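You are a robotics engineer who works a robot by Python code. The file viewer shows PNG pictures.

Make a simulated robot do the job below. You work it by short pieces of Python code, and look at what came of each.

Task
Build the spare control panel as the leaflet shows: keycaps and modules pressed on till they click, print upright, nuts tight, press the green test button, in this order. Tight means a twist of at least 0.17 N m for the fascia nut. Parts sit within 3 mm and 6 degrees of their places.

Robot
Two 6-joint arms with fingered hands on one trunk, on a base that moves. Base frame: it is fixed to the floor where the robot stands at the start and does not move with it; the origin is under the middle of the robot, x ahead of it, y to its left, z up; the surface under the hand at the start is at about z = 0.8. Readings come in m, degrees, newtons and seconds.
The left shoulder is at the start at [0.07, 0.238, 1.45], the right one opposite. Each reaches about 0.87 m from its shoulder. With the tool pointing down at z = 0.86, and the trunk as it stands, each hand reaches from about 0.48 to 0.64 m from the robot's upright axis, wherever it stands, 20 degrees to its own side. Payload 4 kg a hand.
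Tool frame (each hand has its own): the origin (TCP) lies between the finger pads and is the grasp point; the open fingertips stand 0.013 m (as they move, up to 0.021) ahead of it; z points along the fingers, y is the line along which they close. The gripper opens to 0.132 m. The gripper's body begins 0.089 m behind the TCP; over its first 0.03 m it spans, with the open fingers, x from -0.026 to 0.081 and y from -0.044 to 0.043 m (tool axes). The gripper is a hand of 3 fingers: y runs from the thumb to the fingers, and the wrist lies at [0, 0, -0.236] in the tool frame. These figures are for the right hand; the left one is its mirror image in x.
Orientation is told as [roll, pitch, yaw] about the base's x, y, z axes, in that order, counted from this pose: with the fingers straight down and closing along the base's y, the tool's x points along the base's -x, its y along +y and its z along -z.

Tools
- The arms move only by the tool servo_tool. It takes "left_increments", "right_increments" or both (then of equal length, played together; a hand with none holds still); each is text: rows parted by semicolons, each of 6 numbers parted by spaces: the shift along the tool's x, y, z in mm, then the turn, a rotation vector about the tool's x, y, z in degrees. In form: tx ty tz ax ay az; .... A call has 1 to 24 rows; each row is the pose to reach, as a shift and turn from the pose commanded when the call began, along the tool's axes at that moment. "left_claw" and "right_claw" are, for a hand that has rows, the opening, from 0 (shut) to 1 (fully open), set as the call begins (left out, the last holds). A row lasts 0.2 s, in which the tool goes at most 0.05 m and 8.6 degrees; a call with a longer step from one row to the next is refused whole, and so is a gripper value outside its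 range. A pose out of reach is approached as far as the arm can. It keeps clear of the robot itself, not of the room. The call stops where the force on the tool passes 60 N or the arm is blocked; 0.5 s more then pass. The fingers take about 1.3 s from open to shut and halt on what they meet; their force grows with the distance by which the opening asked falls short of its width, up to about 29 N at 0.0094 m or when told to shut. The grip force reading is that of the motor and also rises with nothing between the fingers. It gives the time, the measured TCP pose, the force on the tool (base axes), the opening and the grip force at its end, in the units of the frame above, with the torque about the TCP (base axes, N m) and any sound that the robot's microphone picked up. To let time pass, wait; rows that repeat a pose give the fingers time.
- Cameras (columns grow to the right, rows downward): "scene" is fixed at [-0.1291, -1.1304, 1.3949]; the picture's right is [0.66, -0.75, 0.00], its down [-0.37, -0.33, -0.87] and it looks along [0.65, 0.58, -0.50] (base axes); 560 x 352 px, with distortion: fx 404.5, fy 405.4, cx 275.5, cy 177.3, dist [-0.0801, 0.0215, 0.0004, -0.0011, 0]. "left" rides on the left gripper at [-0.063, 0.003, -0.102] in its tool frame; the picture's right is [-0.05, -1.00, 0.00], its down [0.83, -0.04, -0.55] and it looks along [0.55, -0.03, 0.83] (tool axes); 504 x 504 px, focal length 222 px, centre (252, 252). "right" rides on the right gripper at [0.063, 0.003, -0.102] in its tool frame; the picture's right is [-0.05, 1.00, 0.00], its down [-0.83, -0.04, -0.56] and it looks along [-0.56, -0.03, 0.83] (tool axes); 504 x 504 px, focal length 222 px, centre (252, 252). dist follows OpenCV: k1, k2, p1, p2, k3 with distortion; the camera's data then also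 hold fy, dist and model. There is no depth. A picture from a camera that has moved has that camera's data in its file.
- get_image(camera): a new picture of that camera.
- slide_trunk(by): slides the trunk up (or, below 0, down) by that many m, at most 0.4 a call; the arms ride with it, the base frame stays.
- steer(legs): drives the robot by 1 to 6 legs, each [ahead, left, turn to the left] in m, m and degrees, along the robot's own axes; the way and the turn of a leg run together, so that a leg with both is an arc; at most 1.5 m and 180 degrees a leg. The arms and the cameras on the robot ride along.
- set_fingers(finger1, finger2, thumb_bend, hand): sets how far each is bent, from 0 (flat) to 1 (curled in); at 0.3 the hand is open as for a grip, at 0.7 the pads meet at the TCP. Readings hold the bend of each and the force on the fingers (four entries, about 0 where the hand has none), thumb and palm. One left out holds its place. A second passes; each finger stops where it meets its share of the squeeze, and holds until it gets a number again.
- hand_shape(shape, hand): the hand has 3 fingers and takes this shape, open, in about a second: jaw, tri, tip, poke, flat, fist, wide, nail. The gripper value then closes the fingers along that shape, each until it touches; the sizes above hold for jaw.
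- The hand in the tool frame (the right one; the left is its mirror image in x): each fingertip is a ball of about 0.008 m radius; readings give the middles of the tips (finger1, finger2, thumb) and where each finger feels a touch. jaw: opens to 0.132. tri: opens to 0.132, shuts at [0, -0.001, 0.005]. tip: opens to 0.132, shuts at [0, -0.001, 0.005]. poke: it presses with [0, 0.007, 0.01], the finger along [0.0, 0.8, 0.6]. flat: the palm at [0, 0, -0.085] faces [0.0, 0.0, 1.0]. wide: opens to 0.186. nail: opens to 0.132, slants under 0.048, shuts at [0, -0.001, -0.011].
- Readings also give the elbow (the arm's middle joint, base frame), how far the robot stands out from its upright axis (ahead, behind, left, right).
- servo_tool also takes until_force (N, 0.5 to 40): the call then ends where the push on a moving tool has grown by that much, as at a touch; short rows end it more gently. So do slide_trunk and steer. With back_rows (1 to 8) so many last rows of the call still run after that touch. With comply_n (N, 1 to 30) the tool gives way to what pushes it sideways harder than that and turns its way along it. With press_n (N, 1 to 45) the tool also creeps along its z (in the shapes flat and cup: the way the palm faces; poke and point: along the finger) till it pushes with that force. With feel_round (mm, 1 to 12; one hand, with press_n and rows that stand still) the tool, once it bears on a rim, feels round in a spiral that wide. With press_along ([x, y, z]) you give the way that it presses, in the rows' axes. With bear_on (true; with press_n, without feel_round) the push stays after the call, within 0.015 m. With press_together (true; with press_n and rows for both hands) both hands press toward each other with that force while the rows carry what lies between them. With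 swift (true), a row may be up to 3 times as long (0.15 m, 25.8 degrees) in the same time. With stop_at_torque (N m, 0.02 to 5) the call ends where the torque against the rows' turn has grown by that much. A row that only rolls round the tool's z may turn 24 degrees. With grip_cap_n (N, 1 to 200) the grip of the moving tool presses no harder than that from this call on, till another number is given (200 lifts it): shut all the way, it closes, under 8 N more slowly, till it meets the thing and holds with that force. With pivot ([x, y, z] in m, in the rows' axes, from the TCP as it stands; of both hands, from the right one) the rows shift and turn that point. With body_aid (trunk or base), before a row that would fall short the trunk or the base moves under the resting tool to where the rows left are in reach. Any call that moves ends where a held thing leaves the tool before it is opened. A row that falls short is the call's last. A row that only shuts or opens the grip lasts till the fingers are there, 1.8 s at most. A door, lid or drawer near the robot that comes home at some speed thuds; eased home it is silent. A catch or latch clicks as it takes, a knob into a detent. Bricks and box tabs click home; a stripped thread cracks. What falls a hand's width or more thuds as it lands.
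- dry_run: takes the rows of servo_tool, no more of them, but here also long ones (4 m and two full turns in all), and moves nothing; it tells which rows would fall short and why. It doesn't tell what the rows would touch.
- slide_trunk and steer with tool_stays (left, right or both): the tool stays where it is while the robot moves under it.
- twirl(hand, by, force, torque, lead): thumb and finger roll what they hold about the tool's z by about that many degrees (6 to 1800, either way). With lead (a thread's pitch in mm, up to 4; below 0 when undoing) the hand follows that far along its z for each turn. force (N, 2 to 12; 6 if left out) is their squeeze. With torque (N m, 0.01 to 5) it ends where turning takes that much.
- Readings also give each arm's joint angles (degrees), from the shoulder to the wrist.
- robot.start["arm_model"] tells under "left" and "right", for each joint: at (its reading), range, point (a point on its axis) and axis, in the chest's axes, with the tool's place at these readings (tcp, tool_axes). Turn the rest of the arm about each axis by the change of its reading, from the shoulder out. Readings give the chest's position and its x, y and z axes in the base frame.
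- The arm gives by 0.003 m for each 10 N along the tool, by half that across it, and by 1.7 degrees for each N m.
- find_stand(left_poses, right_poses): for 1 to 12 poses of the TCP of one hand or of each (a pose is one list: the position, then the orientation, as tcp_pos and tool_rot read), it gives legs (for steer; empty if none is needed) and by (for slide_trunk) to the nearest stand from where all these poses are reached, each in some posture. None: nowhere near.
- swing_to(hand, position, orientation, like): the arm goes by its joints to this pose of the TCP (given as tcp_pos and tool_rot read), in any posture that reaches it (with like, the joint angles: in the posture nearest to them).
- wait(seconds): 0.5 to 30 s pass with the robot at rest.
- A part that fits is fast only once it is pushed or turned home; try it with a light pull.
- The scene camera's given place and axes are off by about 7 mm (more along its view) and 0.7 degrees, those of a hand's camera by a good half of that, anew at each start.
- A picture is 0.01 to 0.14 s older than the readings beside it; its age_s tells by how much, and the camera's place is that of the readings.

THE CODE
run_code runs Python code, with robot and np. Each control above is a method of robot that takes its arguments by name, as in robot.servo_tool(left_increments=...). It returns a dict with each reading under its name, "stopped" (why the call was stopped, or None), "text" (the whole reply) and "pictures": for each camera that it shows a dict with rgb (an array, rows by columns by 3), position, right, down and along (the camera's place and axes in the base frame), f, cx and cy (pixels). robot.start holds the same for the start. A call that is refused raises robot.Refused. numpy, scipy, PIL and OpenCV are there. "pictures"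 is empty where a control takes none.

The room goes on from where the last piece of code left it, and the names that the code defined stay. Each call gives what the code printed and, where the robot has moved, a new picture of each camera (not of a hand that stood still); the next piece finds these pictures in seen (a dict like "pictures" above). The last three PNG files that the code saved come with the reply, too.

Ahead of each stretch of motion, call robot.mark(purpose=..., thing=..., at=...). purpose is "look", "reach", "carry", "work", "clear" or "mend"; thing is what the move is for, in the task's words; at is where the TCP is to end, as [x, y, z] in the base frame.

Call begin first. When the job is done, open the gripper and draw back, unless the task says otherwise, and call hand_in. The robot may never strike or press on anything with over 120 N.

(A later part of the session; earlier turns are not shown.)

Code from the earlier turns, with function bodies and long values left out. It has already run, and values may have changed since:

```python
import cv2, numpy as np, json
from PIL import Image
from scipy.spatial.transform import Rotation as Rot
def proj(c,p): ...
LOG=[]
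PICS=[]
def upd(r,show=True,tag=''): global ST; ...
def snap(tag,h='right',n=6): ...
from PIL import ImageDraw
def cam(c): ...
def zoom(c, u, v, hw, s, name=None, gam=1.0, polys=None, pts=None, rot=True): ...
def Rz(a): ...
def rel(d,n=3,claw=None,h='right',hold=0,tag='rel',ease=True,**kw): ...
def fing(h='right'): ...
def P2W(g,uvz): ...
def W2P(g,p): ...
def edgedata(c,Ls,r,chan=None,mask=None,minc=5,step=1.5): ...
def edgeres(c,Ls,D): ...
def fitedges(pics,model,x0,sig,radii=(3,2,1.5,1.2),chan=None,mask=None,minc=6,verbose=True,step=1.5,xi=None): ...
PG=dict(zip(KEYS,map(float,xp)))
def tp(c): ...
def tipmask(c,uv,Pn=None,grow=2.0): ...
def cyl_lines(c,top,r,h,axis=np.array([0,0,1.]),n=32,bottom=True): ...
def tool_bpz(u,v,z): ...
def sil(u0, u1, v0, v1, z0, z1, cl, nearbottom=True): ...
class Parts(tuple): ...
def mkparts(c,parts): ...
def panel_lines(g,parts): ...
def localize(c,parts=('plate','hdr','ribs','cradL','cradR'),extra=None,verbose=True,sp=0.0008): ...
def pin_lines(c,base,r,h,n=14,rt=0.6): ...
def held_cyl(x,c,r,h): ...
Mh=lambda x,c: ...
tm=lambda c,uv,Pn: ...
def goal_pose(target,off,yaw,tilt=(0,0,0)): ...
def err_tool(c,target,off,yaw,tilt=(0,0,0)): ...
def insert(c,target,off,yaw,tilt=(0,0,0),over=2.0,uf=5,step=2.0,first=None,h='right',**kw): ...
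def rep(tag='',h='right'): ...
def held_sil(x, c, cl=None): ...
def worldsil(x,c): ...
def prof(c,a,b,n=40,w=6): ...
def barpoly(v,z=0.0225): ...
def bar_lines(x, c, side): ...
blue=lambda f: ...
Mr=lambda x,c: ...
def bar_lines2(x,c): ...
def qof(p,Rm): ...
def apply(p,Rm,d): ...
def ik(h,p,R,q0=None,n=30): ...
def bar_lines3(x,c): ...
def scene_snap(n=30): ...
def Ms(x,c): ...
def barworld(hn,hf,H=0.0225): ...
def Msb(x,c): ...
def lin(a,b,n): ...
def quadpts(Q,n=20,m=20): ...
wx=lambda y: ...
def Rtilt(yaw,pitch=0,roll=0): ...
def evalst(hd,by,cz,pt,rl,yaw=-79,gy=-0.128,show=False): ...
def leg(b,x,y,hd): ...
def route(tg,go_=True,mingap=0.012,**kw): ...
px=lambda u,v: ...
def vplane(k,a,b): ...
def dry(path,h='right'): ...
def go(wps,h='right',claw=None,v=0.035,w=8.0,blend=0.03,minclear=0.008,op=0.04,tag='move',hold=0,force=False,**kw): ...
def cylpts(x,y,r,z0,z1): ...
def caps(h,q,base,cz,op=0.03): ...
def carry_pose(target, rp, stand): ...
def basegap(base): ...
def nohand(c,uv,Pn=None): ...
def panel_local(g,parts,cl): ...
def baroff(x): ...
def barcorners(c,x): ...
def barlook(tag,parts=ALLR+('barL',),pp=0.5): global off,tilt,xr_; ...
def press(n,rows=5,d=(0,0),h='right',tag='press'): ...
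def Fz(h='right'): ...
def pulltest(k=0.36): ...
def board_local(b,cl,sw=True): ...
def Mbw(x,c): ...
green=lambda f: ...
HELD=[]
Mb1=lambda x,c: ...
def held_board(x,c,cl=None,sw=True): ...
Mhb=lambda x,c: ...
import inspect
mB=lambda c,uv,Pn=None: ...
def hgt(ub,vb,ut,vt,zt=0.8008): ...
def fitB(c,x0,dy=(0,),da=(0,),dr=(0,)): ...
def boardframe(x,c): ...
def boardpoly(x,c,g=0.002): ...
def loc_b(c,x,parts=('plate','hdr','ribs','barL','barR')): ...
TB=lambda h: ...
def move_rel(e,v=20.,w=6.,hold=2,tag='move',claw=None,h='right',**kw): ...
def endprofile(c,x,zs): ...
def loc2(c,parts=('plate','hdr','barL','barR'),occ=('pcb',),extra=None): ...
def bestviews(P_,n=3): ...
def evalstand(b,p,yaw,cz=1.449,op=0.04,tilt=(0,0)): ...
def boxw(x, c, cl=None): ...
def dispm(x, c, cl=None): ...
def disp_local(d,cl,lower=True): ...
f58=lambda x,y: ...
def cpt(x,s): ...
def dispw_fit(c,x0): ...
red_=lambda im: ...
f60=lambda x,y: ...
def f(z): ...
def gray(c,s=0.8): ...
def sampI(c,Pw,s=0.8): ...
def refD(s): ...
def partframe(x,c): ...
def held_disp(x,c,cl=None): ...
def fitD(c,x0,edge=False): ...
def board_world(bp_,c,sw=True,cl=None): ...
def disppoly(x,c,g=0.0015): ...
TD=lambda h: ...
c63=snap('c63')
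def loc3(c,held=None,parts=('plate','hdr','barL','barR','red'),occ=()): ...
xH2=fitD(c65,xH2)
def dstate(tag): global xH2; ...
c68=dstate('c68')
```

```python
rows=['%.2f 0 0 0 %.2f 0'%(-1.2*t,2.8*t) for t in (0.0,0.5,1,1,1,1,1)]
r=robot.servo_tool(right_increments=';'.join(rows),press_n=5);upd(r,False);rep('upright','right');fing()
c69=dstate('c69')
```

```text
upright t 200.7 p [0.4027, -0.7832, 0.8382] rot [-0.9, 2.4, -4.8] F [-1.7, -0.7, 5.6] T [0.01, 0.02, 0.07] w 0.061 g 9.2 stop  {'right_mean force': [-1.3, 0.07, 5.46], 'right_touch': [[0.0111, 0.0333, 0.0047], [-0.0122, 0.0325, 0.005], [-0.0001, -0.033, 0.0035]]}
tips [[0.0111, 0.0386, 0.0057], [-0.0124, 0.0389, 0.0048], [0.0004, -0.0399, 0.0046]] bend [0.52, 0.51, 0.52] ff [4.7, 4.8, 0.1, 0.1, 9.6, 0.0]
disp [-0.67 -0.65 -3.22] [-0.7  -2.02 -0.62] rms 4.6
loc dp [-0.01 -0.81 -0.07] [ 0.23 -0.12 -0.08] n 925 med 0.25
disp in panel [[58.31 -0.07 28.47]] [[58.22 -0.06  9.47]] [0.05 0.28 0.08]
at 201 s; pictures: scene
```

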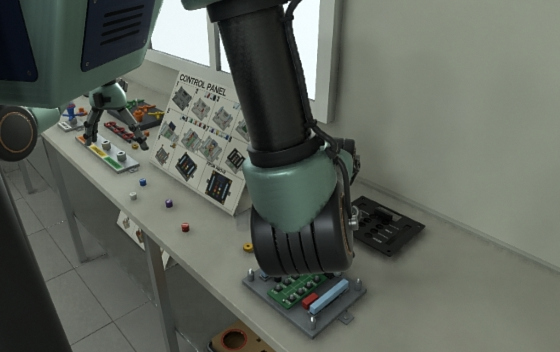

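```python
r=press(15,rows=6,d=(0.25,0.0));fing()
c70=dstate('c70')
```

```text
press t 202.1 p [0.4021, -0.7848, 0.8349] rot [-0.8, 2.2, -4.9] F [-1.7, 0.3, 12.1] T [-0.01, 0.02, 0.01] w 0.0609 g 8.5 stop  {'right_mean force': [-1.41, 0.2, 11.67], 'right_touch': [[0.0112, 0.0329, 0.0044], [-0.0123, 0.0327, 0.0049], [-0.0006, -0.0329, 0.0037]]}
tips [[0.0111, 0.0386, 0.0057], [-0.0124, 0.0389, 0.0048], [0.0004, -0.0399, 0.0046]] bend [0.52, 0.52, 0.52] ff [4.9, 4.8, 0.1, 0.1, 10.1, 0.0]
disp [ 0.08 -0.64 -6.07] [-0.59 -4.52 -0.56] rms 4.7
loc dp [0.41 0.73 0.24] [ 0.25 -0.11  0.03] n 930 med 0.26
disp in panel [[57.48 -0.12 28.36]] [[58.28 -0.1   9.38]] [ 0.05 -2.41  0.05]
at 202 s; pictures: scene, right
```

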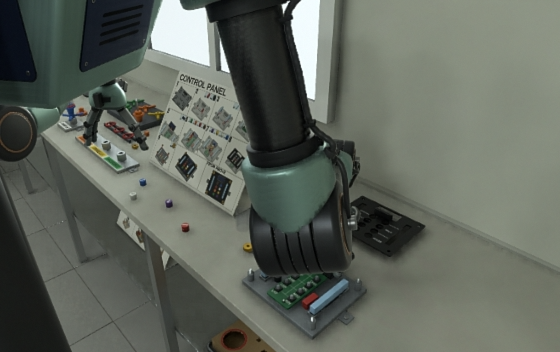

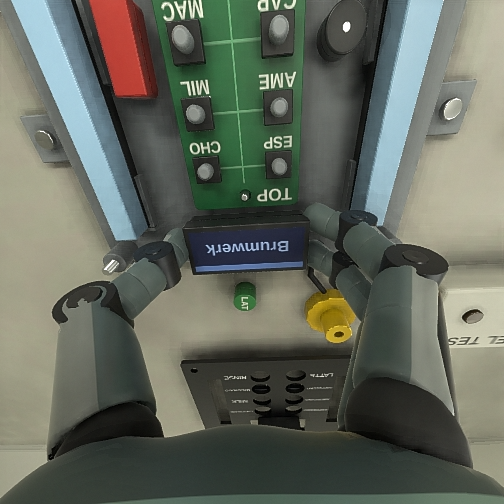

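```python
rows=['%.2f 0 0 0 %.2f 0'%(-0.9*t,2.3*t) for t in (0.5,1,1)]
r=robot.servo_tool(right_increments=';'.join(rows),press_n=5,right_claw=0.39,grip_cap_n=24);upd(r,False);rep('tighten','right');fing()
c71=dstate('c71')
```

```text
tighten t 203.0 p [0.4026, -0.7852, 0.835] rot [-0.4, 4.6, -4.9] F [-1.6, 0.1, 5.2] T [0.05, 0.02, 0.02] w 0.0597 g 23.7 stop  {'right_touch': [[0.0107, 0.0328, 0.0051], [-0.0119, 0.0324, 0.0052], [-0.0005, -0.0326, 0.0044]]}
tips [[0.0114, 0.0384, 0.0051], [-0.0118, 0.0387, 0.0053], [-0.0003, -0.0394, 0.0042]] bend [0.52, 0.52, 0.52] ff [12.6, 12.4, 0.0, 0.0, 24.9, 0.0]
disp [-0.05 -0.26 -5.97] [-0.25 -4.13 -0.52] rms 4.8
loc dp [0.34 0.71 0.21] [ 0.1  -0.1   0.04] n 927 med 0.25
disp in panel [[58.32 -0.15 28.31]] [[58.19 -0.16  9.31]] [-0.02  0.38  0.01]
at 203 s; pictures: scene
```

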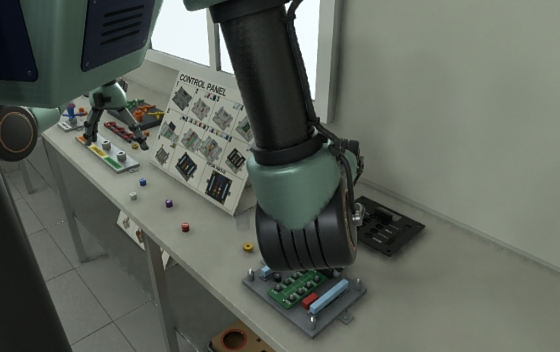

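```python
r=press(20,rows=6,d=(0.15,0.0));fing()
c72=dstate('c72')
```

```text
press t 204.5 p [0.4024, -0.7836, 0.8298] rot [-0.8, 4.7, -4.8] F [-3.0, -1.5, 18.5] T [0.12, 0.02, 0.01] w 0.0597 g 24.1 stop  {'right_mean force': [-1.96, -1.6, 15.2], 'right_touch': [[0.0106, 0.0335, 0.005], [-0.0119, 0.0327, 0.0054], [-0.0001, -0.0331, 0.0033]], 'heard': 'snap'}
tips [[0.0114, 0.0384, 0.0051], [-0.0118, 0.0387, 0.0053], [-0.0006, -0.039, 0.0034]] bend [0.52, 0.52, 0.5] ff [12.4, 12.4, 0.0, 0.1, 26.8, 0.1]
disp [ 0.28 -0.79 -7.47] [-0.49 -4.78 -0.61] rms 4.8
loc dp [ 0.72 -0.43  0.28] [ 0.29 -0.15 -0.03] n 884 med 0.28
disp in panel [[58.26 -0.18 24.71]] [[58.33 -0.17  5.71]] [ 0.02 -0.21  0.16]
at 204 s; pictures: scene, right
```

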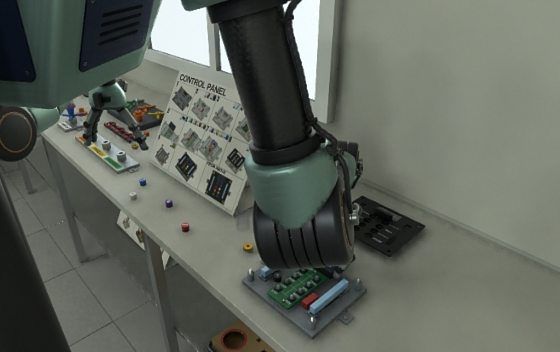

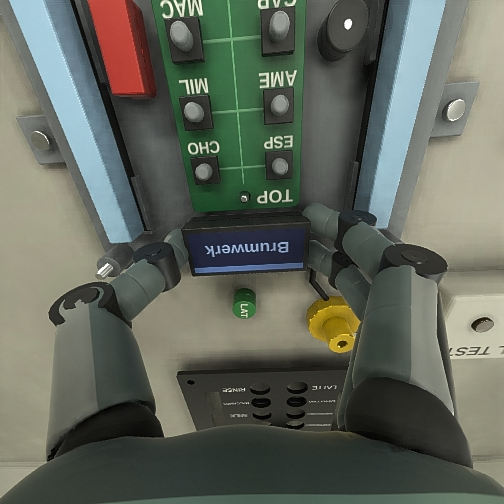

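```python
HELD[:]=[]
robot.mark(purpose='clear',thing='display',at=[0.404,-0.784,0.865])
r=rel([0,0,-6],n=1,claw=0.51,hold=1,tag='release');fing()
r=rel([0,0,-30],n=3,tag='up',ease=False)
c73=snap('c73');loc3(c73,occ=('disp',),parts=('plate','barL','barR','red'))
xx=fitD(c73,xH2+[0,0,0.031,0,0,0]);o,A=partframe(xx,c73);print('disp in panel',(W2P(PG,o)*1000).round(2))
from PIL import ImageFont
import glob;print(glob.glob('/usr/share/fonts/**/*.ttf',recursive=True)[:10],glob.glob('/usr/**/DejaVu*.ttf',recursive=True)[:10])
```

```text
release t 205.3 p [0.4029, -0.7853, 0.8283] rot [-0.9, 4.9, -4.9] F [1.1, 0.2, 0.7] T [0.07, -0.02, 0.0] w 0.0659 g 0.0 stop  {'heard': 'pop'}
tips [[0.0122, 0.0412, 0.0047], [-0.0118, 0.041, 0.0054], [-0.0005, -0.0427, 0.0037]] bend [0.5, 0.5, 0.49] ff [0.3, 0.0, 0.0, 0.1, 0.1, 0.0]
up t 206.4 p [0.4045, -0.7853, 0.8595] rot [-0.9, 4.9, -5.0] F [0.0, -0.2, -0.7] T [-0.03, 0.01, 0.01] w 0.0671 g 0.0 stop  
loc dp [ 0.59  1.24 -0.89] [ 0.16 -0.06  0.06] n 901 med 0.2
disp [-0.19 -0.67 21.48] [-0.21 -4.48 -0.46] rms 5.0
disp in panel [[58.29 -0.26 24.35]]
[] []
at 206 s; pictures: scene, right
```

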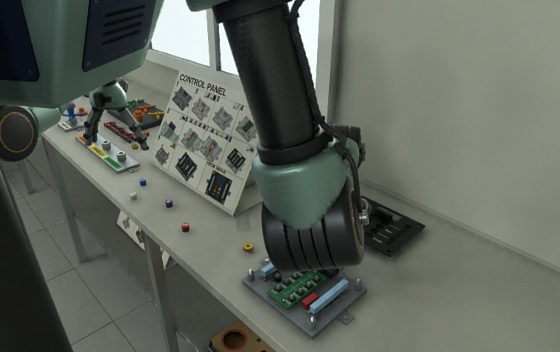

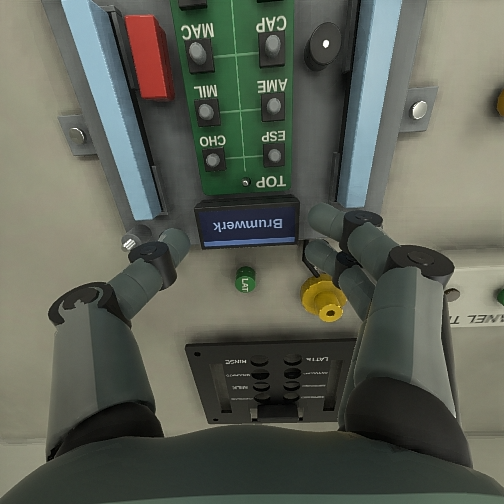

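```python
def bar_lines(x,c,sv,cl):
    # x: du,dv,dh,pitch(deg, far end up),roll
    g=PG;o=np.array([g['bu']+x[0],sv*g['bv']+x[1],g['bz']+x[2]]);A=Rot.from_rotvec([x[4],-x[3],0],degrees=True).as_matrix()
    Ls=sil(-g['bl'],g['bl'],-g['bw'],g['bw'],g['bf']-g['bz'],0,cl)
    Ls+=[np.array([[-g['bl'],-sv*g['bw'],0],[g['bl'],-sv*g['bw'],0]])]
    return [P2W(PG,o+l@A.T) for l in Ls]
for c in (c63,c70,c72,c73):
    for sv in (1,-1):
        cl=W2P(PG,cam(c)['position'])[0]-[PG['bu'],sv*PG['bv'],PG['bz']]
        x=fitedges([c],lambda x,cc:bar_lines(x,cc,sv,cl),np.zeros(5),[.0004,.0003,.003,3,0.3],radii=(4,3,2,1.5,1.2),mask=mB,verbose=False);print(c['tag'],sv,(x[:3]*1000).round(2),x[3:].round(2))
I1=zoom(c72,395,130,(70,130),3.8,gam=0.8,polys=panel_lines(PG,c72['parts']));I2=zoom(c73,380,130,(70,130),3.8,gam=0.8,polys=panel_lines(PG,c73['parts']));I3=zoom(c73,120,130,(70,130),3.8,gam=0.8,polys=panel_lines(PG,c73['parts']))
Image.fromarray(np.hstack([np.array(i) for i in (I1,I2,I3)])).save('a.png')
```

```text
c63 1 [-0.    0.33 -0.7 ] [-0.65 -0.26]
c63 -1 [ 0.26 -0.54 -0.63] [-0.19  0.34]
c70 1 [-0.    0.4  -0.72] [-0.62 -0.44]
c70 -1 [ 0.06 -0.61 -0.71] [-0.12  0.32]
c72 1 [-0.    0.18 -0.33] [-0.66 -0.14]
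c72 -1 [ 0.04 -0.73 -0.78] [-0.11  0.55]
c73 1 [ 0.    0.46 -0.89] [ 0.01 -0.15]
c73 -1 [-0.17 -0.53 -0.78] [-0.24  0.26]
at 206 s; pictures: a.png
```

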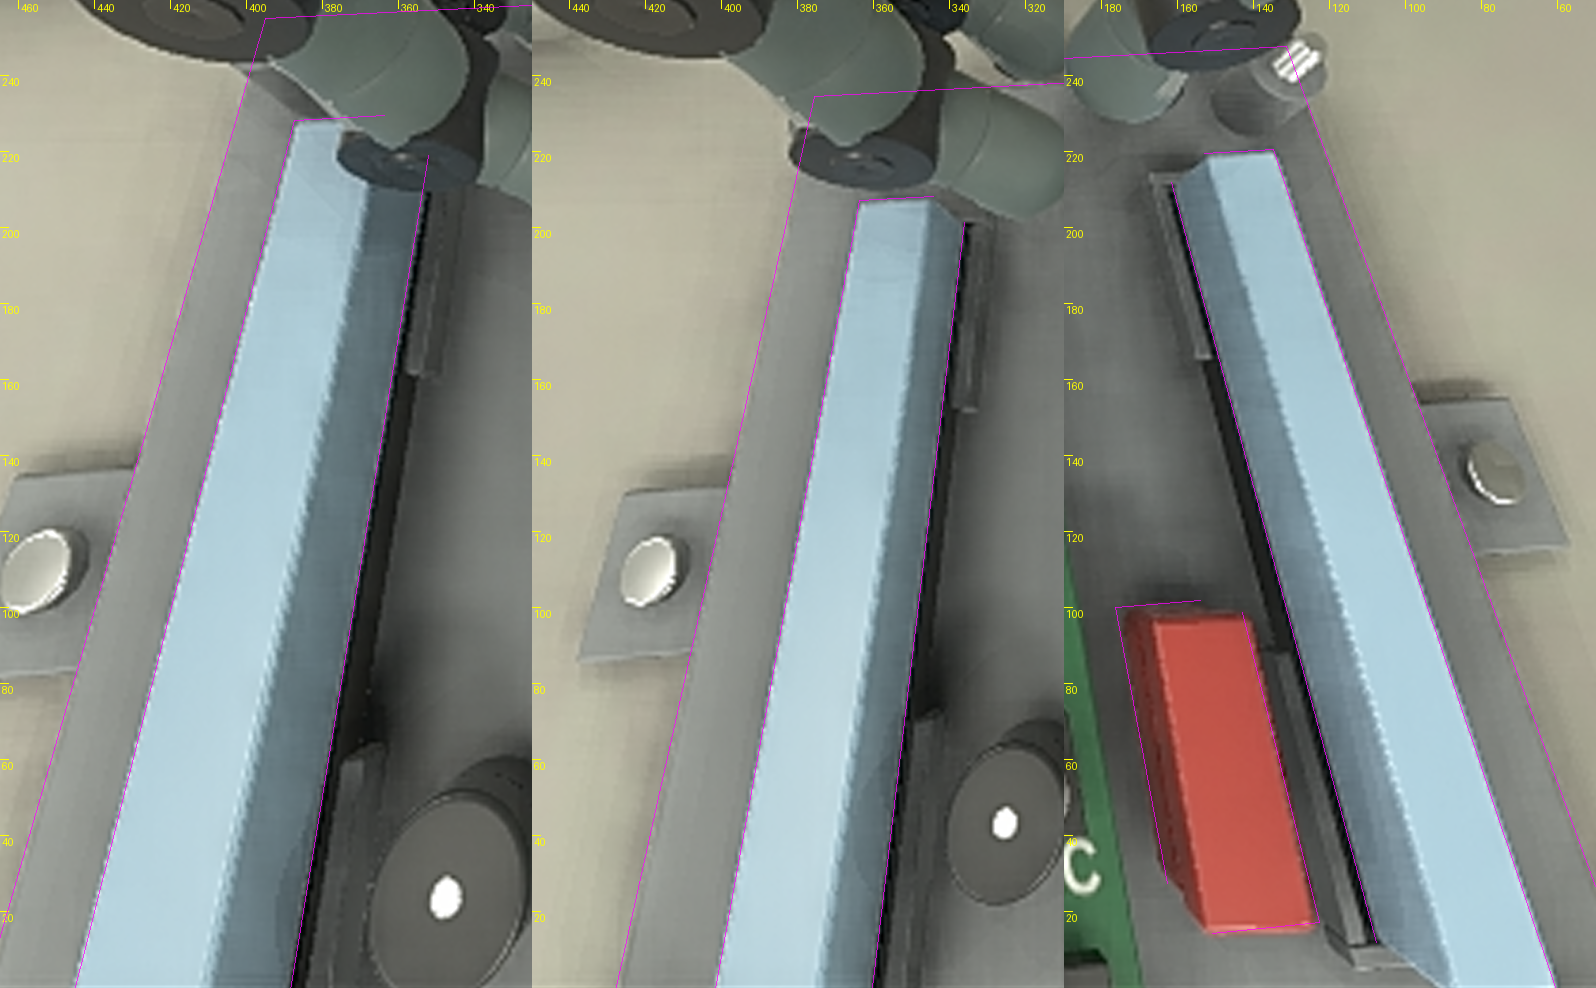

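```python
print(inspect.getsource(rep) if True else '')
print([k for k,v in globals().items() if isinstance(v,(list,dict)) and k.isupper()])
for i in range(55,68):
    c=PICS[i];print(i,c['tag'],(W2P(PG,tp(c)[0])[0]*1000).round(1),c['tips'][:,1].round(4))
for i in range(36,47):
    c=PICS[i]
    if 'p' in c: print(i,c['tag'],(W2P(PG,tp(c)[0])[0]*1000).round(1),c['tips'][:,1].round(4))
```

```text
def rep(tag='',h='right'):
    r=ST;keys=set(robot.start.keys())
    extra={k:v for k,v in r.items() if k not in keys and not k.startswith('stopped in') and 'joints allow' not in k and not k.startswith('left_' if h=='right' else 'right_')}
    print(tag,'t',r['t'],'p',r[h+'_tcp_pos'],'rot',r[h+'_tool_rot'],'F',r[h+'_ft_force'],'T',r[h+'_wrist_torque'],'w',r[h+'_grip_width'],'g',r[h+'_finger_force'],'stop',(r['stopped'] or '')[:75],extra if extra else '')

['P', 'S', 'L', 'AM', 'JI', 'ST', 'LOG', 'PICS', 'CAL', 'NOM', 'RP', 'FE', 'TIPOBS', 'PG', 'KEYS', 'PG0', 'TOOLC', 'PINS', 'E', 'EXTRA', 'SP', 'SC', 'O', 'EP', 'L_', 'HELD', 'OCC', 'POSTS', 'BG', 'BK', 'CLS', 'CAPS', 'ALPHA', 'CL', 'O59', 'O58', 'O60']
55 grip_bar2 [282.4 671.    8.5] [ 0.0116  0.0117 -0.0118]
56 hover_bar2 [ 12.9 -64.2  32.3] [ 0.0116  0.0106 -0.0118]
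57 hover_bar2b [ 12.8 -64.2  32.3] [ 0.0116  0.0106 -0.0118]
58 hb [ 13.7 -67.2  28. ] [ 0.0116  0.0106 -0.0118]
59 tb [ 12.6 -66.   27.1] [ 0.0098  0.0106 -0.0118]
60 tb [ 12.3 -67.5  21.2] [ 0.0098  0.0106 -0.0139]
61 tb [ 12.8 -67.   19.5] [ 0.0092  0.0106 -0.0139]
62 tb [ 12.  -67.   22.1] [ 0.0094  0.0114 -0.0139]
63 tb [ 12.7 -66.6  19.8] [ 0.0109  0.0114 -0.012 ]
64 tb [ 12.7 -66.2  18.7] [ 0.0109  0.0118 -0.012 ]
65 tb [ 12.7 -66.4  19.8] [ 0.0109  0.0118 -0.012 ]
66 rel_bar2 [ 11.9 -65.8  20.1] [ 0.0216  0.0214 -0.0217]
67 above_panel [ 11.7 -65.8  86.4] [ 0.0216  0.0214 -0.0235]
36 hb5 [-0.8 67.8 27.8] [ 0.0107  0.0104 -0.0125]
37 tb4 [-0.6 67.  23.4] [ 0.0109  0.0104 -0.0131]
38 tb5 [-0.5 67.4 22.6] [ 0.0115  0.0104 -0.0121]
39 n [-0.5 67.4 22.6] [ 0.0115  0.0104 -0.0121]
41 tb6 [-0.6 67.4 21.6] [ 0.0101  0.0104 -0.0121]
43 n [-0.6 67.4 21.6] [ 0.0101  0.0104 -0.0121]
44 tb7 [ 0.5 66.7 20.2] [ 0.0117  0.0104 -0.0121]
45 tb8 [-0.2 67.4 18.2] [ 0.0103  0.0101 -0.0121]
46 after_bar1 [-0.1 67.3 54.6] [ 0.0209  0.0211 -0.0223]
at 206 s; pictures: none, as the robot has not moved
```

```python
print(len(LOG),type(LOG[0]))
def ls(r):
    if isinstance(r,dict): return (r.get('t'),r.get('right_tcp_pos'),r.get('right_ft_force'),r.get('right_mean force'),r.get('right_grip_width'),r.get('heard'),(r.get('stopped') or '')[:20])
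    return r
idx=[i for i,r in enumerate(LOG) if isinstance(r,dict) and r.get('heard')]
show_=sorted(set(j for i in idx for j in range(i-2,i+3) if 0<=j<len(LOG)))
for j in show_: print(j,ls(LOG[j]))
print(LOG[idx[-1]]['text'] if idx and 'text' in LOG[idx[-1]] else LOG[-2])
```

```text
114 <class 'dict'>
11 (26.9, [0.3234, -0.8223, 0.8843], [-0.7, 0.3, 0.3], None, 0.0223, None, '')
12 (28.1, [0.309, -0.8216, 0.8393], [0.1, -0.6, 0.2], None, 0.0223, None, '')
13 (29.9, [0.3087, -0.8211, 0.8286], [1.0, -0.1, 0.3], None, 0.0217, 'snap', 'stopped in row 6 (ri')
14 (31.0, [0.3085, -0.8211, 0.8287], [0.7, 0.5, -1.3], None, 0.0214, None, 'stopped in row 2 (ri')
15 (32.5, [0.3078, -0.822, 0.8286], [0.7, 0.1, 0.5], [0.25, 1.17, -0.49], 0.0401, None, '')
18 (38.7, [0.5554, -0.5768, 0.8169], [0.5, -1.4, -0.6], [0.09, -0.03, -0.03], 0.0088, None, '')
19 (41.6, [0.317, -0.7385, 0.8356], [0.6, 0.0, -0.7], None, 0.007, None, '')
20 (43.3, [0.3189, -0.7384, 0.8285], [-0.9, -0.3, 2.3], None, 0.0069, 'snap', '')
21 (44.5, [0.3186, -0.7383, 0.828], [-0.4, 0.5, 1.1], None, 0.007, None, 'stopped in row 3 (ri')
22 (45.8, [0.3195, -0.738, 0.8322], [0.4, -0.2, -2.3], None, 0.006, None, '')
39 (77.2, [0.3495, -0.7142, 0.8354], [0.4, -2.0, 12.2], [0.79, -2.24, 14.79], 0.0109, None, '')
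40 (79.4, [0.3496, -0.7141, 0.8336], [-5.2, 0.7, 1.3], [-4.17, 0.47, 1.6], 0.0102, None, '')
41 (81.0, [0.3491, -0.713, 0.8327], [-3.7, -1.8, 11.8], [-4.3, -1.62, 10.88], 0.0106, 'snap', '')
42 (82.0, [0.3486, -0.7133, 0.8325], [-3.2, 1.0, 0.0], None, 0.0101, None, '')
43 (82.9, [0.3492, -0.7137, 0.8337], [-0.2, 0.0, 2.1], None, 0.0097, 'pop', 'stopped in row 2 (ri')
44 (84.1, [0.3496, -0.7145, 0.8315], [0.3, 0.4, 0.1], None, 0.0269, 'snap', '')
45 (85.0, [0.3495, -0.7137, 0.8675], [-0.4, 0.4, -0.7], None, 0.0276, None, '')
46 (86.2, [0.3499, -0.7134, 0.9171], [-0.1, 0.1, -0.4], None, 0.0276, None, '')
57 (113.1, [0.352, -0.8462, 0.8404], [0.7, -0.2, 1.6], None, 0.0099, None, 'stopped in row 6 (ri')
58 (115.7, [0.3512, -0.8481, 0.8348], [1.1, 1.6, 2.8], [1.19, 0.95, 1.35], 0.0097, None, '')
59 (117.0, [0.3521, -0.8474, 0.8318], [0.0, 1.2, 11.8], [0.25, 1.21, 10.09], 0.01, 'snap', '')
60 (117.9, [0.3534, -0.8479, 0.8326], [-1.1, 1.3, 0.2], [-0.38, 1.82, 0.46], 0.0098, None, '')
61 (118.8, [0.3534, -0.848, 0.8327], [-0.4, 2.0, 0.1], [-0.21, 1.59, -0.46], 0.0097, None, '')
62 (120.2, [0.3517, -0.8477, 0.8347], [0.9, -0.6, -0.3], [0.07, 0.5, -0.04], 0.0092, 'pop', '')
63 (120.8, [0.3522, -0.8471, 0.8348], [0.9, -0.9, -0.4], None, 0.0092, None, '')
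64 (122.2, [0.3527, -0.8467, 0.8322], [-0.4, -1.1, 7.5], [0.63, -1.19, 5.05], 0.0098, 'snap', '')
65 (123.7, [0.3526, -0.8467, 0.8315], [-0.1, -2.3, 18.3], [-0.28, -2.32, 17.0], 0.0106, None, '')
66 (124.9, [0.3527, -0.8469, 0.8324], [-0.2, -1.8, 5.0], [-0.27, -1.34, 5.0], 0.0111, None, '')
84 (161.6, [0.3518, -0.7803, 0.8262], [0.9, -0.2, 6.9], [0.38, 0.14, 5.34], 0.0543, None, '')
85 (162.5, [0.3517, -0.7801, 0.8262], [0.5, 1.2, 0.8], None, 0.0613, None, '')
86 (163.6, [0.3455, -0.7774, 0.8416], [8.1, 0.0, 1.0], None, 0.0636, 'pop', '')
87 (165.4, [0.3422, -0.7777, 0.8393], [-0.2, -1.3, -0.6], [3.22, 0.19, 1.07], 0.0409, None, '')
88 (167.1, [0.3362, -0.7817, 0.856], [-0.8, 0.2, 0.1], None, 0.0406, None, '')
89 (168.4, [0.3114, -0.8004, 0.8502], [0.4, 0.8, 0.6], None, 0.025, None, '')
90 (169.2, [0.3154, -0.8016, 0.8441], [1.3, 0.2, 0.5], None, 0.025, None, '')
91 (170.9, [0.3142, -0.802, 0.8404], [-1.4, -1.0, 13.2], [-1.44, -1.1, 9.04], 0.0244, 'snap', '')
92 (172.6, [0.3536, -0.803, 0.8406], [-0.7, 0.3, 0.2], None, 0.0254, None, '')
93 (174.3, [0.3532, -0.8021, 0.8362], [-1.2, -0.3, 13.8], [-0.71, 0.12, 8.36], 0.0254, None, '')
109 (202.1, [0.4021, -0.7848, 0.8349], [-1.7, 0.3, 12.1], [-1.41, 0.2, 11.67], 0.0609, None, '')
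110 (203.0, [0.4026, -0.7852, 0.835], [-1.6, 0.1, 5.2], None, 0.0597, None, '')
111 (204.5, [0.4024, -0.7836, 0.8298], [-3.0, -1.5, 18.5], [-1.96, -1.6, 15.2], 0.0597, 'snap', '')
112 (205.3, [0.4029, -0.7853, 0.8283], [1.1, 0.2, 0.7], None, 0.0659, 'pop', '')
113 (206.4, [0.4045, -0.7853, 0.8595], [0.0, -0.2, -0.7], None, 0.0671, None, '')
t: 205.3
left_tcp_pos: [0.2696, -0.2511, 0.9859]
left_tool_rot: [0.0, 0.1, 28.2]
left_ft_force: [0.0, 0.3, 0.3]
left_wrist_torque: [0.0, 0.02, 0.01]
left_grip_width: 0.1323
left_finger_force: 0.1
left_shape: jaw
left_bend: [0.3, 0.3, 0.3]
left_finger forces: [0.0, 0.0, 0.0, 0.0, 0.0, 0.0]
left_fingertips: [[-0.0125, 0.0735, 0.0054], [0.0121, 0.0747, 0.0052], [0.0003, -0.0758, 0.004]]
left_joint angles: [12.0, -5.3, 0.0, 98.0, -5.5, -109.9, 89.2]
left_elbow: [-0.0005, -0.3973, 1.1428]
right_tcp_pos: [0.4029, -0.7853, 0.8283]
right_tool_rot: [-0.9, 4.9, -4.9]
right_ft_force: [1.1, 0.2, 0.7]
right_wrist_torque: [0.07, -0.02, 0.0]
right_grip_width: 0.0659
right_finger_force: 0.0
right_shape: tip
right_bend: [0.5, 0.5, 0.49]
right_finger forces: [0.3, 0.0, 0.0, 0.1, 0.1, 0.0]
right_fingertips: [[0.0122, 0.0412, 0.0047], [-0.0118, 0.041, 0.0054], [-0.0005, -0.0427, 0.0037]]
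right_joint angles: [-9.3, 15.7, 0.0, 90.7, 17.6, -85.8, -57.0]
right_elbow: [0.1464, -0.9235, 1.1411]
right joints allow a turn about the tool's z of: [230.0, -110.0]
trunk travel left (down, up): [-0.896, 0.044]
robot x, y, heading: [-0.0523, -0.6598, 28.0]
stands out: [0.561, 0.266, 0.297, 0.395]
chest position: [-0.0474, -0.6591, 1.4499]
chest axes: [[0.8811, 0.4729, -0.0018], [-0.4729, 0.8811, 0.0005], [0.0018, 0.0004, 1.0]]
heard: pop
at 206 s; pictures: none, as the robot has not moved
```

```python
pT=P2W(PG,[0.056,0.0248,0.0415])[0]
robot.mark(purpose='mend',thing='display and left light bar',at=[float(pT[0]),float(pT[1]),float(pT[2]-0.004)])
e=err_tool(c73,pT,[0,0,0],PG['yaw']);print(e.round(2),(W2P(PG,tp(c73)[0])*1000).round(1))
rows=[np.r_[e[:2]*0.4,0,e[3:]*0.5],np.r_[e[:2]*0.85,e[2]*0.3,e[3:]],e,e]
r=robot.servo_tool(right_increments=';'.join(' '.join('%.2f'%z for z in x) for x in rows));upd(r,False);rep('over','right')
c74=snap('c74');loc3(c74,occ=('disp',),parts=('plate','barL','barR','red'));print('tips',(W2P(PG,tp(c74)[0]+c74['tips']@tp(c74)[1].T)*1000).round(1))
```

```text
[ 3.8  24.14  4.28 -0.71 -4.86 -0.57] [[59.9  0.7 45.8]]
over t 207.5 p [0.4036, -0.7587, 0.8545] rot [0.1, 0.0, -4.5] F [0.7, 0.5, -0.3] T [0.02, 0.02, -0.01] w 0.0671 g 0.1 stop  
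loc dp [-0.49 -0.72 -0.79] [ 0.23 -0.01  0.13] n 899 med 0.26
tips [[ 43.9  66.3  36.4]
 [ 68.7  66.2  34.7]
 [ 56.1 -17.8  36.6]]
at 207 s; pictures: scene, right
```

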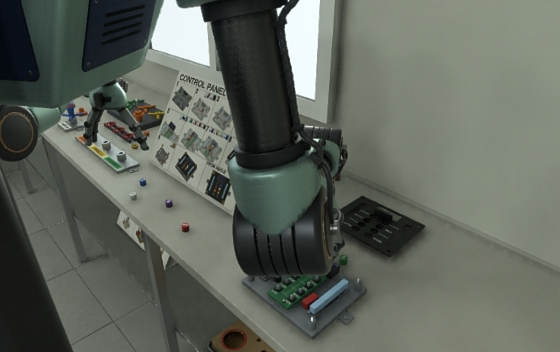

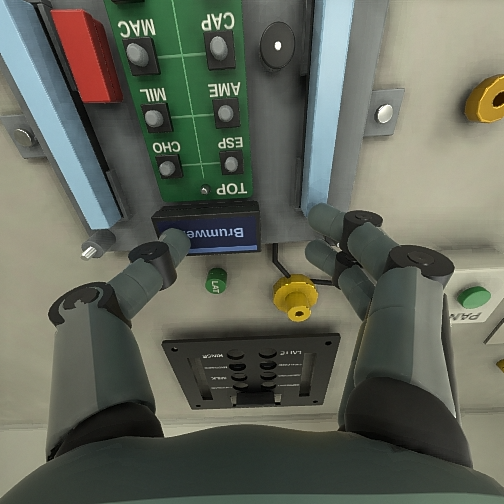

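```python
r=press(16,rows=7);fing()
```

```text
press t 209.4 p [0.4033, -0.7598, 0.8495] rot [0.4, 0.0, -4.3] F [-3.9, -4.7, 16.4] T [0.39, 0.22, 0.1] w 0.0663 g 0.1 stop  {'right_mean force': [-1.66, -1.76, 14.25], 'right_touch': [[0.0117, 0.0421, 0.0144], None, [-0.0006, -0.0479, 0.0134]], 'heard': 'snap'}
tips [[0.0122, 0.0412, 0.0047], [-0.0126, 0.0411, 0.0064], [0.0, -0.0429, 0.004]] bend [0.5, 0.5, 0.5] ff [13.4, 0.1, 0.0, 0.1, 2.7, 0.1]
at 209 s; pictures: scene, right
```

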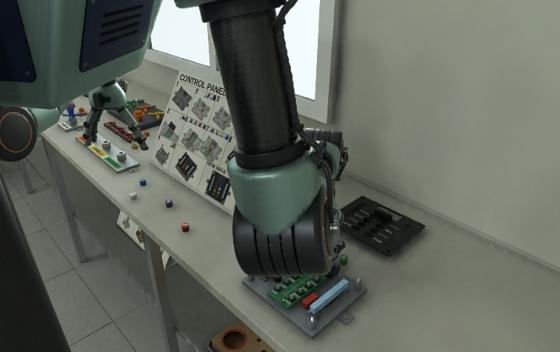

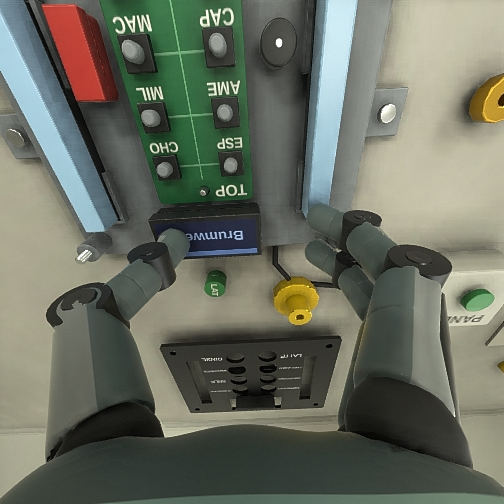

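```python
rows=['0 0 0 %.2f 0 0'%(-1.1*t) for t in (0.5,1,1,1)]
r=robot.servo_tool(right_increments=';'.join(rows),press_n=16);upd(r,False);rep('roll','right');fing()
```

```text
roll t 210.3 p [0.4038, -0.7591, 0.8498] rot [0.9, -0.5, -4.0] F [-1.8, -3.6, 16.6] T [-0.13, 0.15, -0.01] w 0.0664 g 0.1 stop  {'right_mean force': [-2.15, -3.71, 15.26], 'right_touch': [[0.0145, 0.0442, 0.0156], None, [0.0011, -0.0464, 0.0142]]}
tips [[0.0126, 0.0419, 0.0054], [-0.0126, 0.0411, 0.0064], [-0.0002, -0.0422, 0.0035]] bend [0.49, 0.5, 0.5] ff [7.2, 0.1, 0.0, 0.1, 8.7, 0.0]
at 210 s; pictures: scene
```

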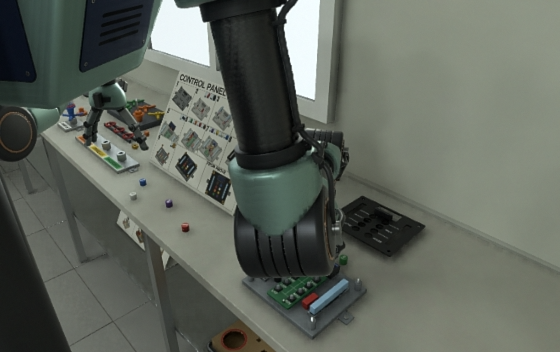

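```python
robot.mark(purpose='clear',thing='display',at=[0.404,-0.76,0.864])
r=robot.servo_tool(right_increments='0.2 -0.4 -4 0 0 0;0.4 -0.7 -9 0 0 0;0.4 -0.7 -17 0 0 0;0 -1 -23 0 0 0');upd(r,False);rep('off','right')
robot.mark(purpose='reach',thing='green keycap',at=[0.4625,-0.7955,0.817])
r=go([[0.445,-0.785,0.866,0,0,-4.3],[0.4625,-0.7965,0.846,0,0,-4.3]],claw=0.22,op=0.03,v=0.025,hold=1,tag='hover',blend=0.012)
c75=snap('c75')
ZT=0.8008
def capw(x,c,r=None): return cyl_lines(c,np.array(x[:3]),x[3] if r is None else r,x[2]-ZT)
x=fitedges([c75],capw,[0.4625,-0.7945,0.8165,0.0089],[.003,.003,.0007,.0002],radii=(5,4,3,2,1.5,1.2),mask=mB)
x=fitedges([c75,c73,c74],capw,x,[.003,.003,.001,.0005],radii=(3,2,1.5,1.2),mask=mB)
uv=proj(cam(c75),x[:3])[0];zoom(c75,uv[0],uv[1],40,10,polys=capw(x,c75),name='a.png')
```

```text
off t 211.6 p [0.4027, -0.7615, 0.8681] rot [1.1, -0.2, -4.1] F [-0.1, -0.4, 0.1] T [0.01, -0.03, 0.01] w 0.0678 g 0.1 stop  
rows 4 ik err 0.0 [] joint margin 27 clear (0.164, 'f', 0) q end [ -3.  20.  86.  20. -83. -59.]
hover t 213.0 p [0.4634, -0.7968, 0.8443] rot [0.2, 0.0, -4.3] F [-0.9, -0.3, -0.3] T [0.02, -0.04, 0.0] w 0.0275 g 0.0 stop  
fit [ 0.4649 -0.7967  0.8161  0.0088] sd [0.0001 0.0001 0.0003 0.0001] n 56 med 0.1 inl 0.96
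fit [ 0.4648 -0.7968  0.816   0.0088] sd [0.0001 0.     0.0002 0.    ] n 170 med 0.18 inl 0.98
at 213 s; pictures: scene, right, a.png
```

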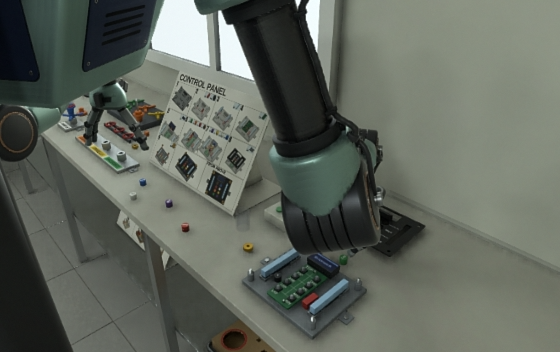

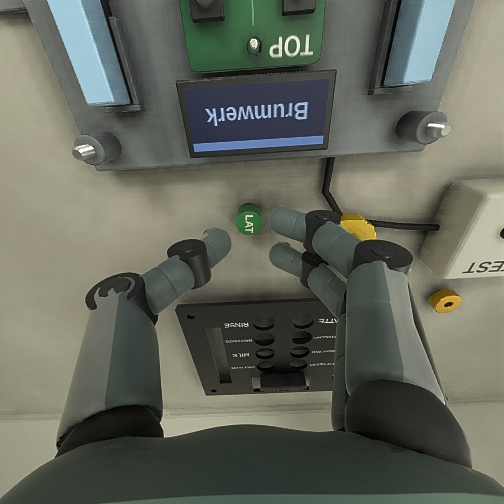

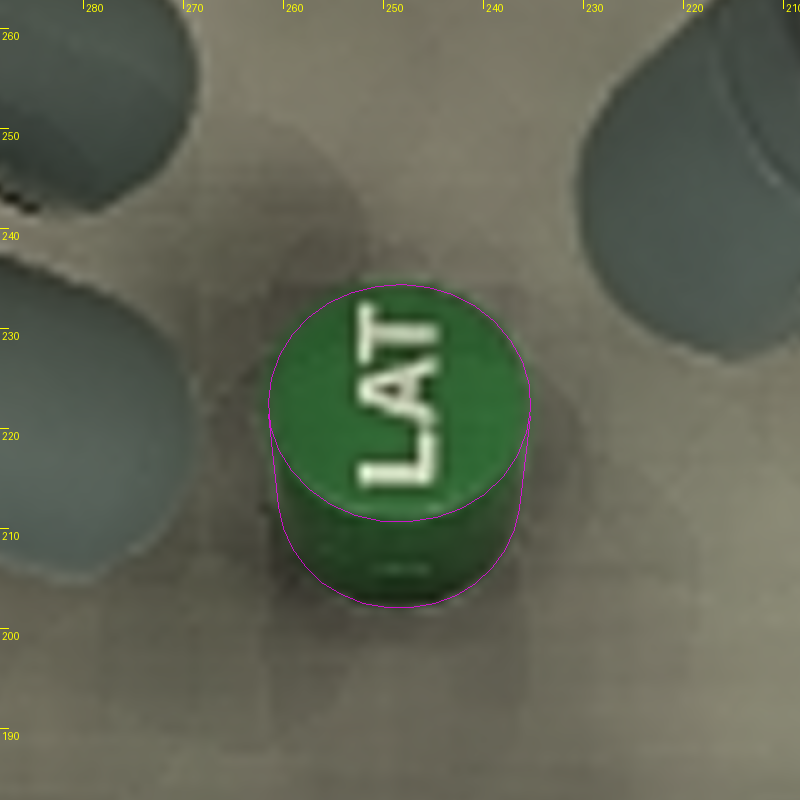

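```python
RC,HC=0.0088,0.0152
def textangle(c,top,A=np.eye(3),a0=0,rng=20,name=None,off=0.0):
    # angle of the print's up direction about A's z, from A's x
    res=0.0001;g=np.arange(-0.0082,0.00821,res);out=[]
    def patch_(a):
        ca,sa=np.cos(np.radians(a)),np.sin(np.radians(a));U,V=np.meshgrid(-g,-g,indexing='ij')
        L_=np.stack([U*ca-V*sa,U*sa+V*ca,np.full_like(U,off)],-1).reshape(-1,3);uv=proj(cam(c),top+L_@A.T).reshape(len(g),len(g),2).astype(np.float32)
        im=cv2.remap(c['rgbf'],uv[...,0],uv[...,1],cv2.INTER_CUBIC);return im,np.hypot(U,V)
    im,rr=patch_(a0);bg=np.median(im[(rr<0.0078)],0);d=im-bg;w=np.linalg.svd(d[rr<0.0076],full_matrices=False)[2][0]
    if np.abs((d[rr<0.0076]@w).min())>(d[rr<0.0076]@w).max(): w=-w
    As=np.arange(a0-rng,a0+rng+.1,0.5);sc=[]
    for a in As:
        im,rr=patch_(a);t=(im-bg)@w;t=np.clip(t,0,None)*np.clip((0.0081-rr)/0.0005,0,1)
        sc.append((np.sum(np.diff(t.sum(1))**2),np.sum(np.diff(t.sum(0))**2)))
    sc=np.array(sc);from scipy.ndimage import gaussian_filter1d as gf
    def pk(s):
        s=gf(s,3,mode='nearest');i=int(np.clip(s.argmax(),1,len(s)-2));return As[i]+0.25*(s[i-1]-s[i+1])/(s[i-1]-2*s[i]+s[i+1])
    a1,a2,a=pk(sc[:,0]),pk(sc[:,1]),pk(sc.sum(1));print('text angle rows %.1f cols %.1f both %.1f'%(a1,a2,a))
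    im,_=patch_(a);I=Image.fromarray(np.clip(im*(235/np.percentile(im,99)),0,255).astype(np.uint8)).resize((330,330),Image.BICUBIC);D=ImageDraw.Draw(I,'RGBA')
    for q in range(15,330,30): D.line([(0,q),(330,q)],fill=(0,255,255,70));D.line([(q,0),(q,330)],fill=(0,255,255,50))
    if name: I.save(name)
    return a,I
ims=[]
for c in (c75,c73,c74,c72):
    xx=fitedges([c],lambda z,cc:capw(np.r_[z[:2],0.816,RC],cc),x[:2],[.002,.002],radii=(2,1.5,1.2),mask=mB,verbose=False)
    a,I=textangle(c,np.r_[xx,0.816],a0=84);ims.append(np.array(I))
Image.fromarray(np.hstack(ims)).save('a.png')
xc=fitedges([c75],capw,[0.4648,-0.7968,0.816,RC],[.003,.003,.0004,.0001],radii=(2,1.5,1.2),mask=mB)
e=err_tool(c75,xc[:3],[0,0.002,0.0006],-4.3);print(e.round(2))
r=move_rel(e,v=14,hold=1,tag='down')
c76=snap('c76')
def capt(x,c): return held_cyl(x,c,RC,HC)[:-1]
def fitC(c,x0,sig=(.002,.002,.001,3,3),radii=(3,2,1.5,1.2),chan=None,name=None):
    mk=lambda cc,uv,Pn=None:tipmask(cc,uv,Pn,1.5)
    x=fitedges([c],capt,x0,sig,radii=radii,mask=mk,verbose=False,chan=chan);Ls=capt(x,c);D=edgedata(c,Ls,1.2,chan,mk,6,1.5);e=edgeres(c,Ls,D)
    print('cap',(x[:3]*1000).round(2),x[3:].round(2),'n',len(e),'med',np.median(np.abs(e)).round(2))
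    if name: uv=proj(cam(c),tp(c)[0]+tp(c)[1]@x[:3])[0];zoom(c,uv[0],uv[1]-5,40,10,polys=Ls,name=name,gam=0.8)
    return x
xK=fitC(c76,np.array([0,0.002,0.0006,0,0]),sig=(.002,.002,.001,0.2,0.2),name='b.png')
```

```text
text angle rows 82.6 cols 81.9 both 82.6
text angle rows 81.5 cols 86.2 both 81.6
text angle rows 82.9 cols 94.9 both 83.0
text angle rows 81.6 cols 84.3 both 81.7
fit [ 0.4649 -0.7967  0.816   0.0088] sd [0.0001 0.0001 0.0003 0.0001] n 56 med 0.09 inl 0.95
[-1.5  -1.87 27.66  0.2   0.   -0.  ]
down t 214.1 p [0.4635, -0.7972, 0.8172] rot [0.2, 0.0, -4.3] F [0.8, 0.5, 0.8] T [-0.02, 0.02, 0.0] w 0.0287 g 0.2 stop  
cap [-0.16  1.05  0.5 ] [ 0.14 -0.02] n 102 med 0.09
at 214 s; pictures: scene, right, a.png, b.png
```

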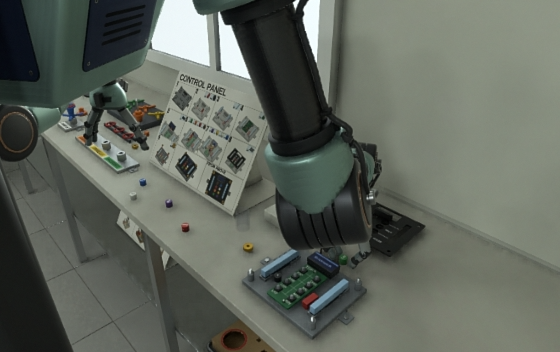

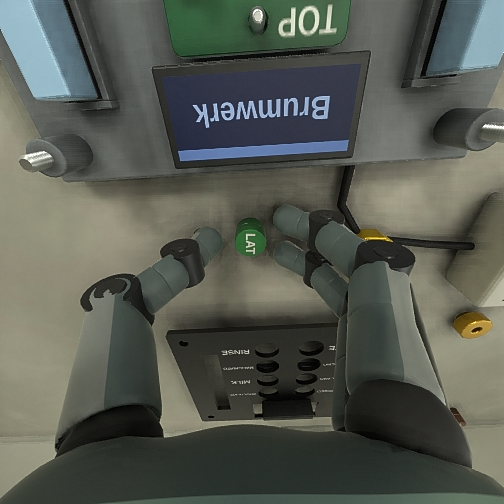

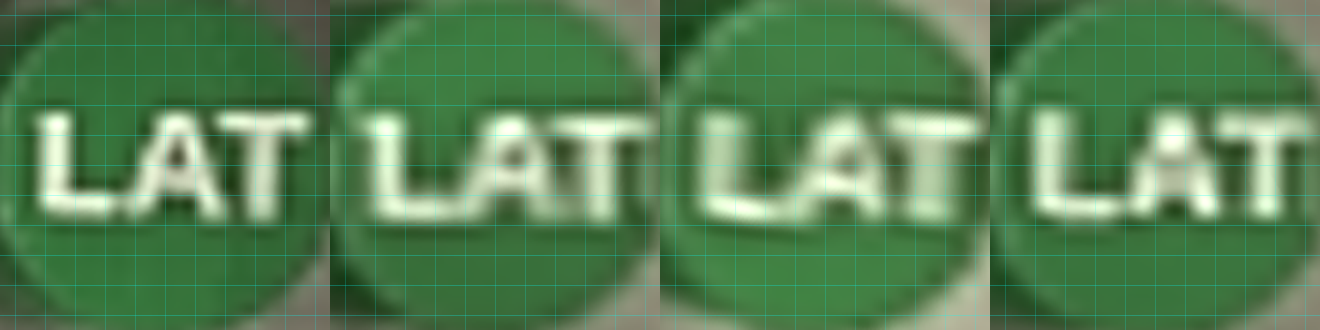

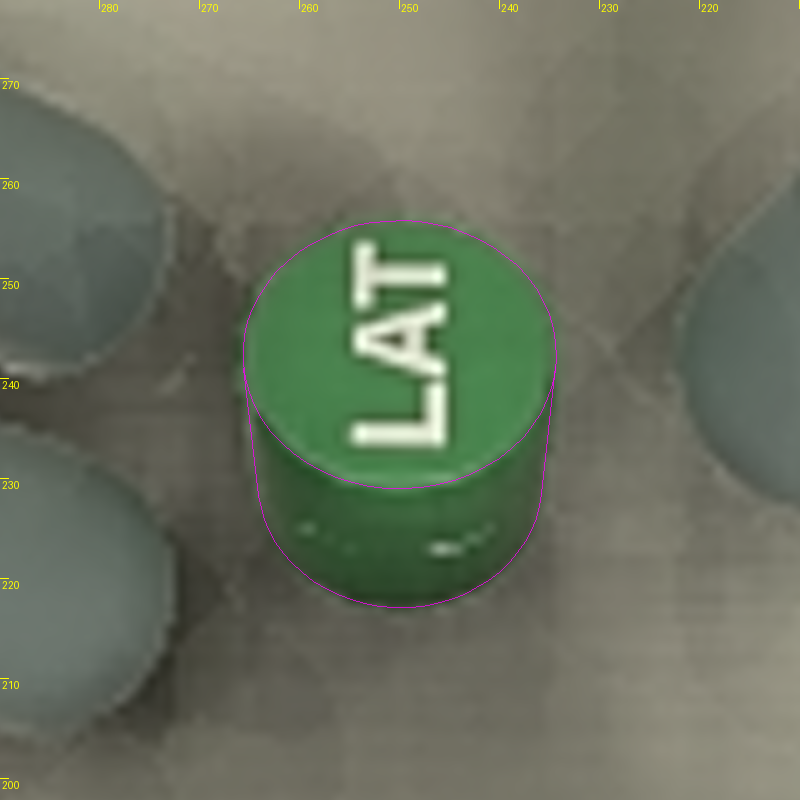

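```python
r=rel([0,-0.8,0],n=1,claw=0.02,hold=2,tag='close',grip_cap_n=11);fing()
c77=snap('c77');xK=fitC(c77,np.array([0,0.002,0.0005,0,0]),name='b.png')
def capframe(x,c): return partframe(np.r_[x[:5],0],c)
o,A=capframe(xK,c77);aK,I=textangle(c77,o,A,a0=87,name='a.png',off=0.0007)
```

```text
close t 215.8 p [0.4647, -0.7992, 0.8161] rot [0.2, 0.0, -4.3] F [0.6, 0.6, 0.0] T [-0.03, -0.02, 0.01] w 0.009 g 10.8 stop  {'right_mean force': [-0.06, 0.04, -0.07], 'right_touch': [[0.0068, 0.0092, 0.006], [-0.007, 0.0075, 0.0056], [0.0008, -0.0052, 0.0044]]}
tips [[0.0117, 0.0127, 0.0053], [-0.0125, 0.0114, 0.0045], [0.0, -0.0116, 0.0035]] bend [0.67, 0.68, 0.68] ff [4.8, 5.4, 0.1, 0.0, 9.7, 0.0]
cap [ 0.16  3.14 -0.21] [1.59 0.96] n 43 med 0.1
text angle rows 84.4 cols 84.7 both 84.4
at 216 s; pictures: scene, right, b.png, a.png
```

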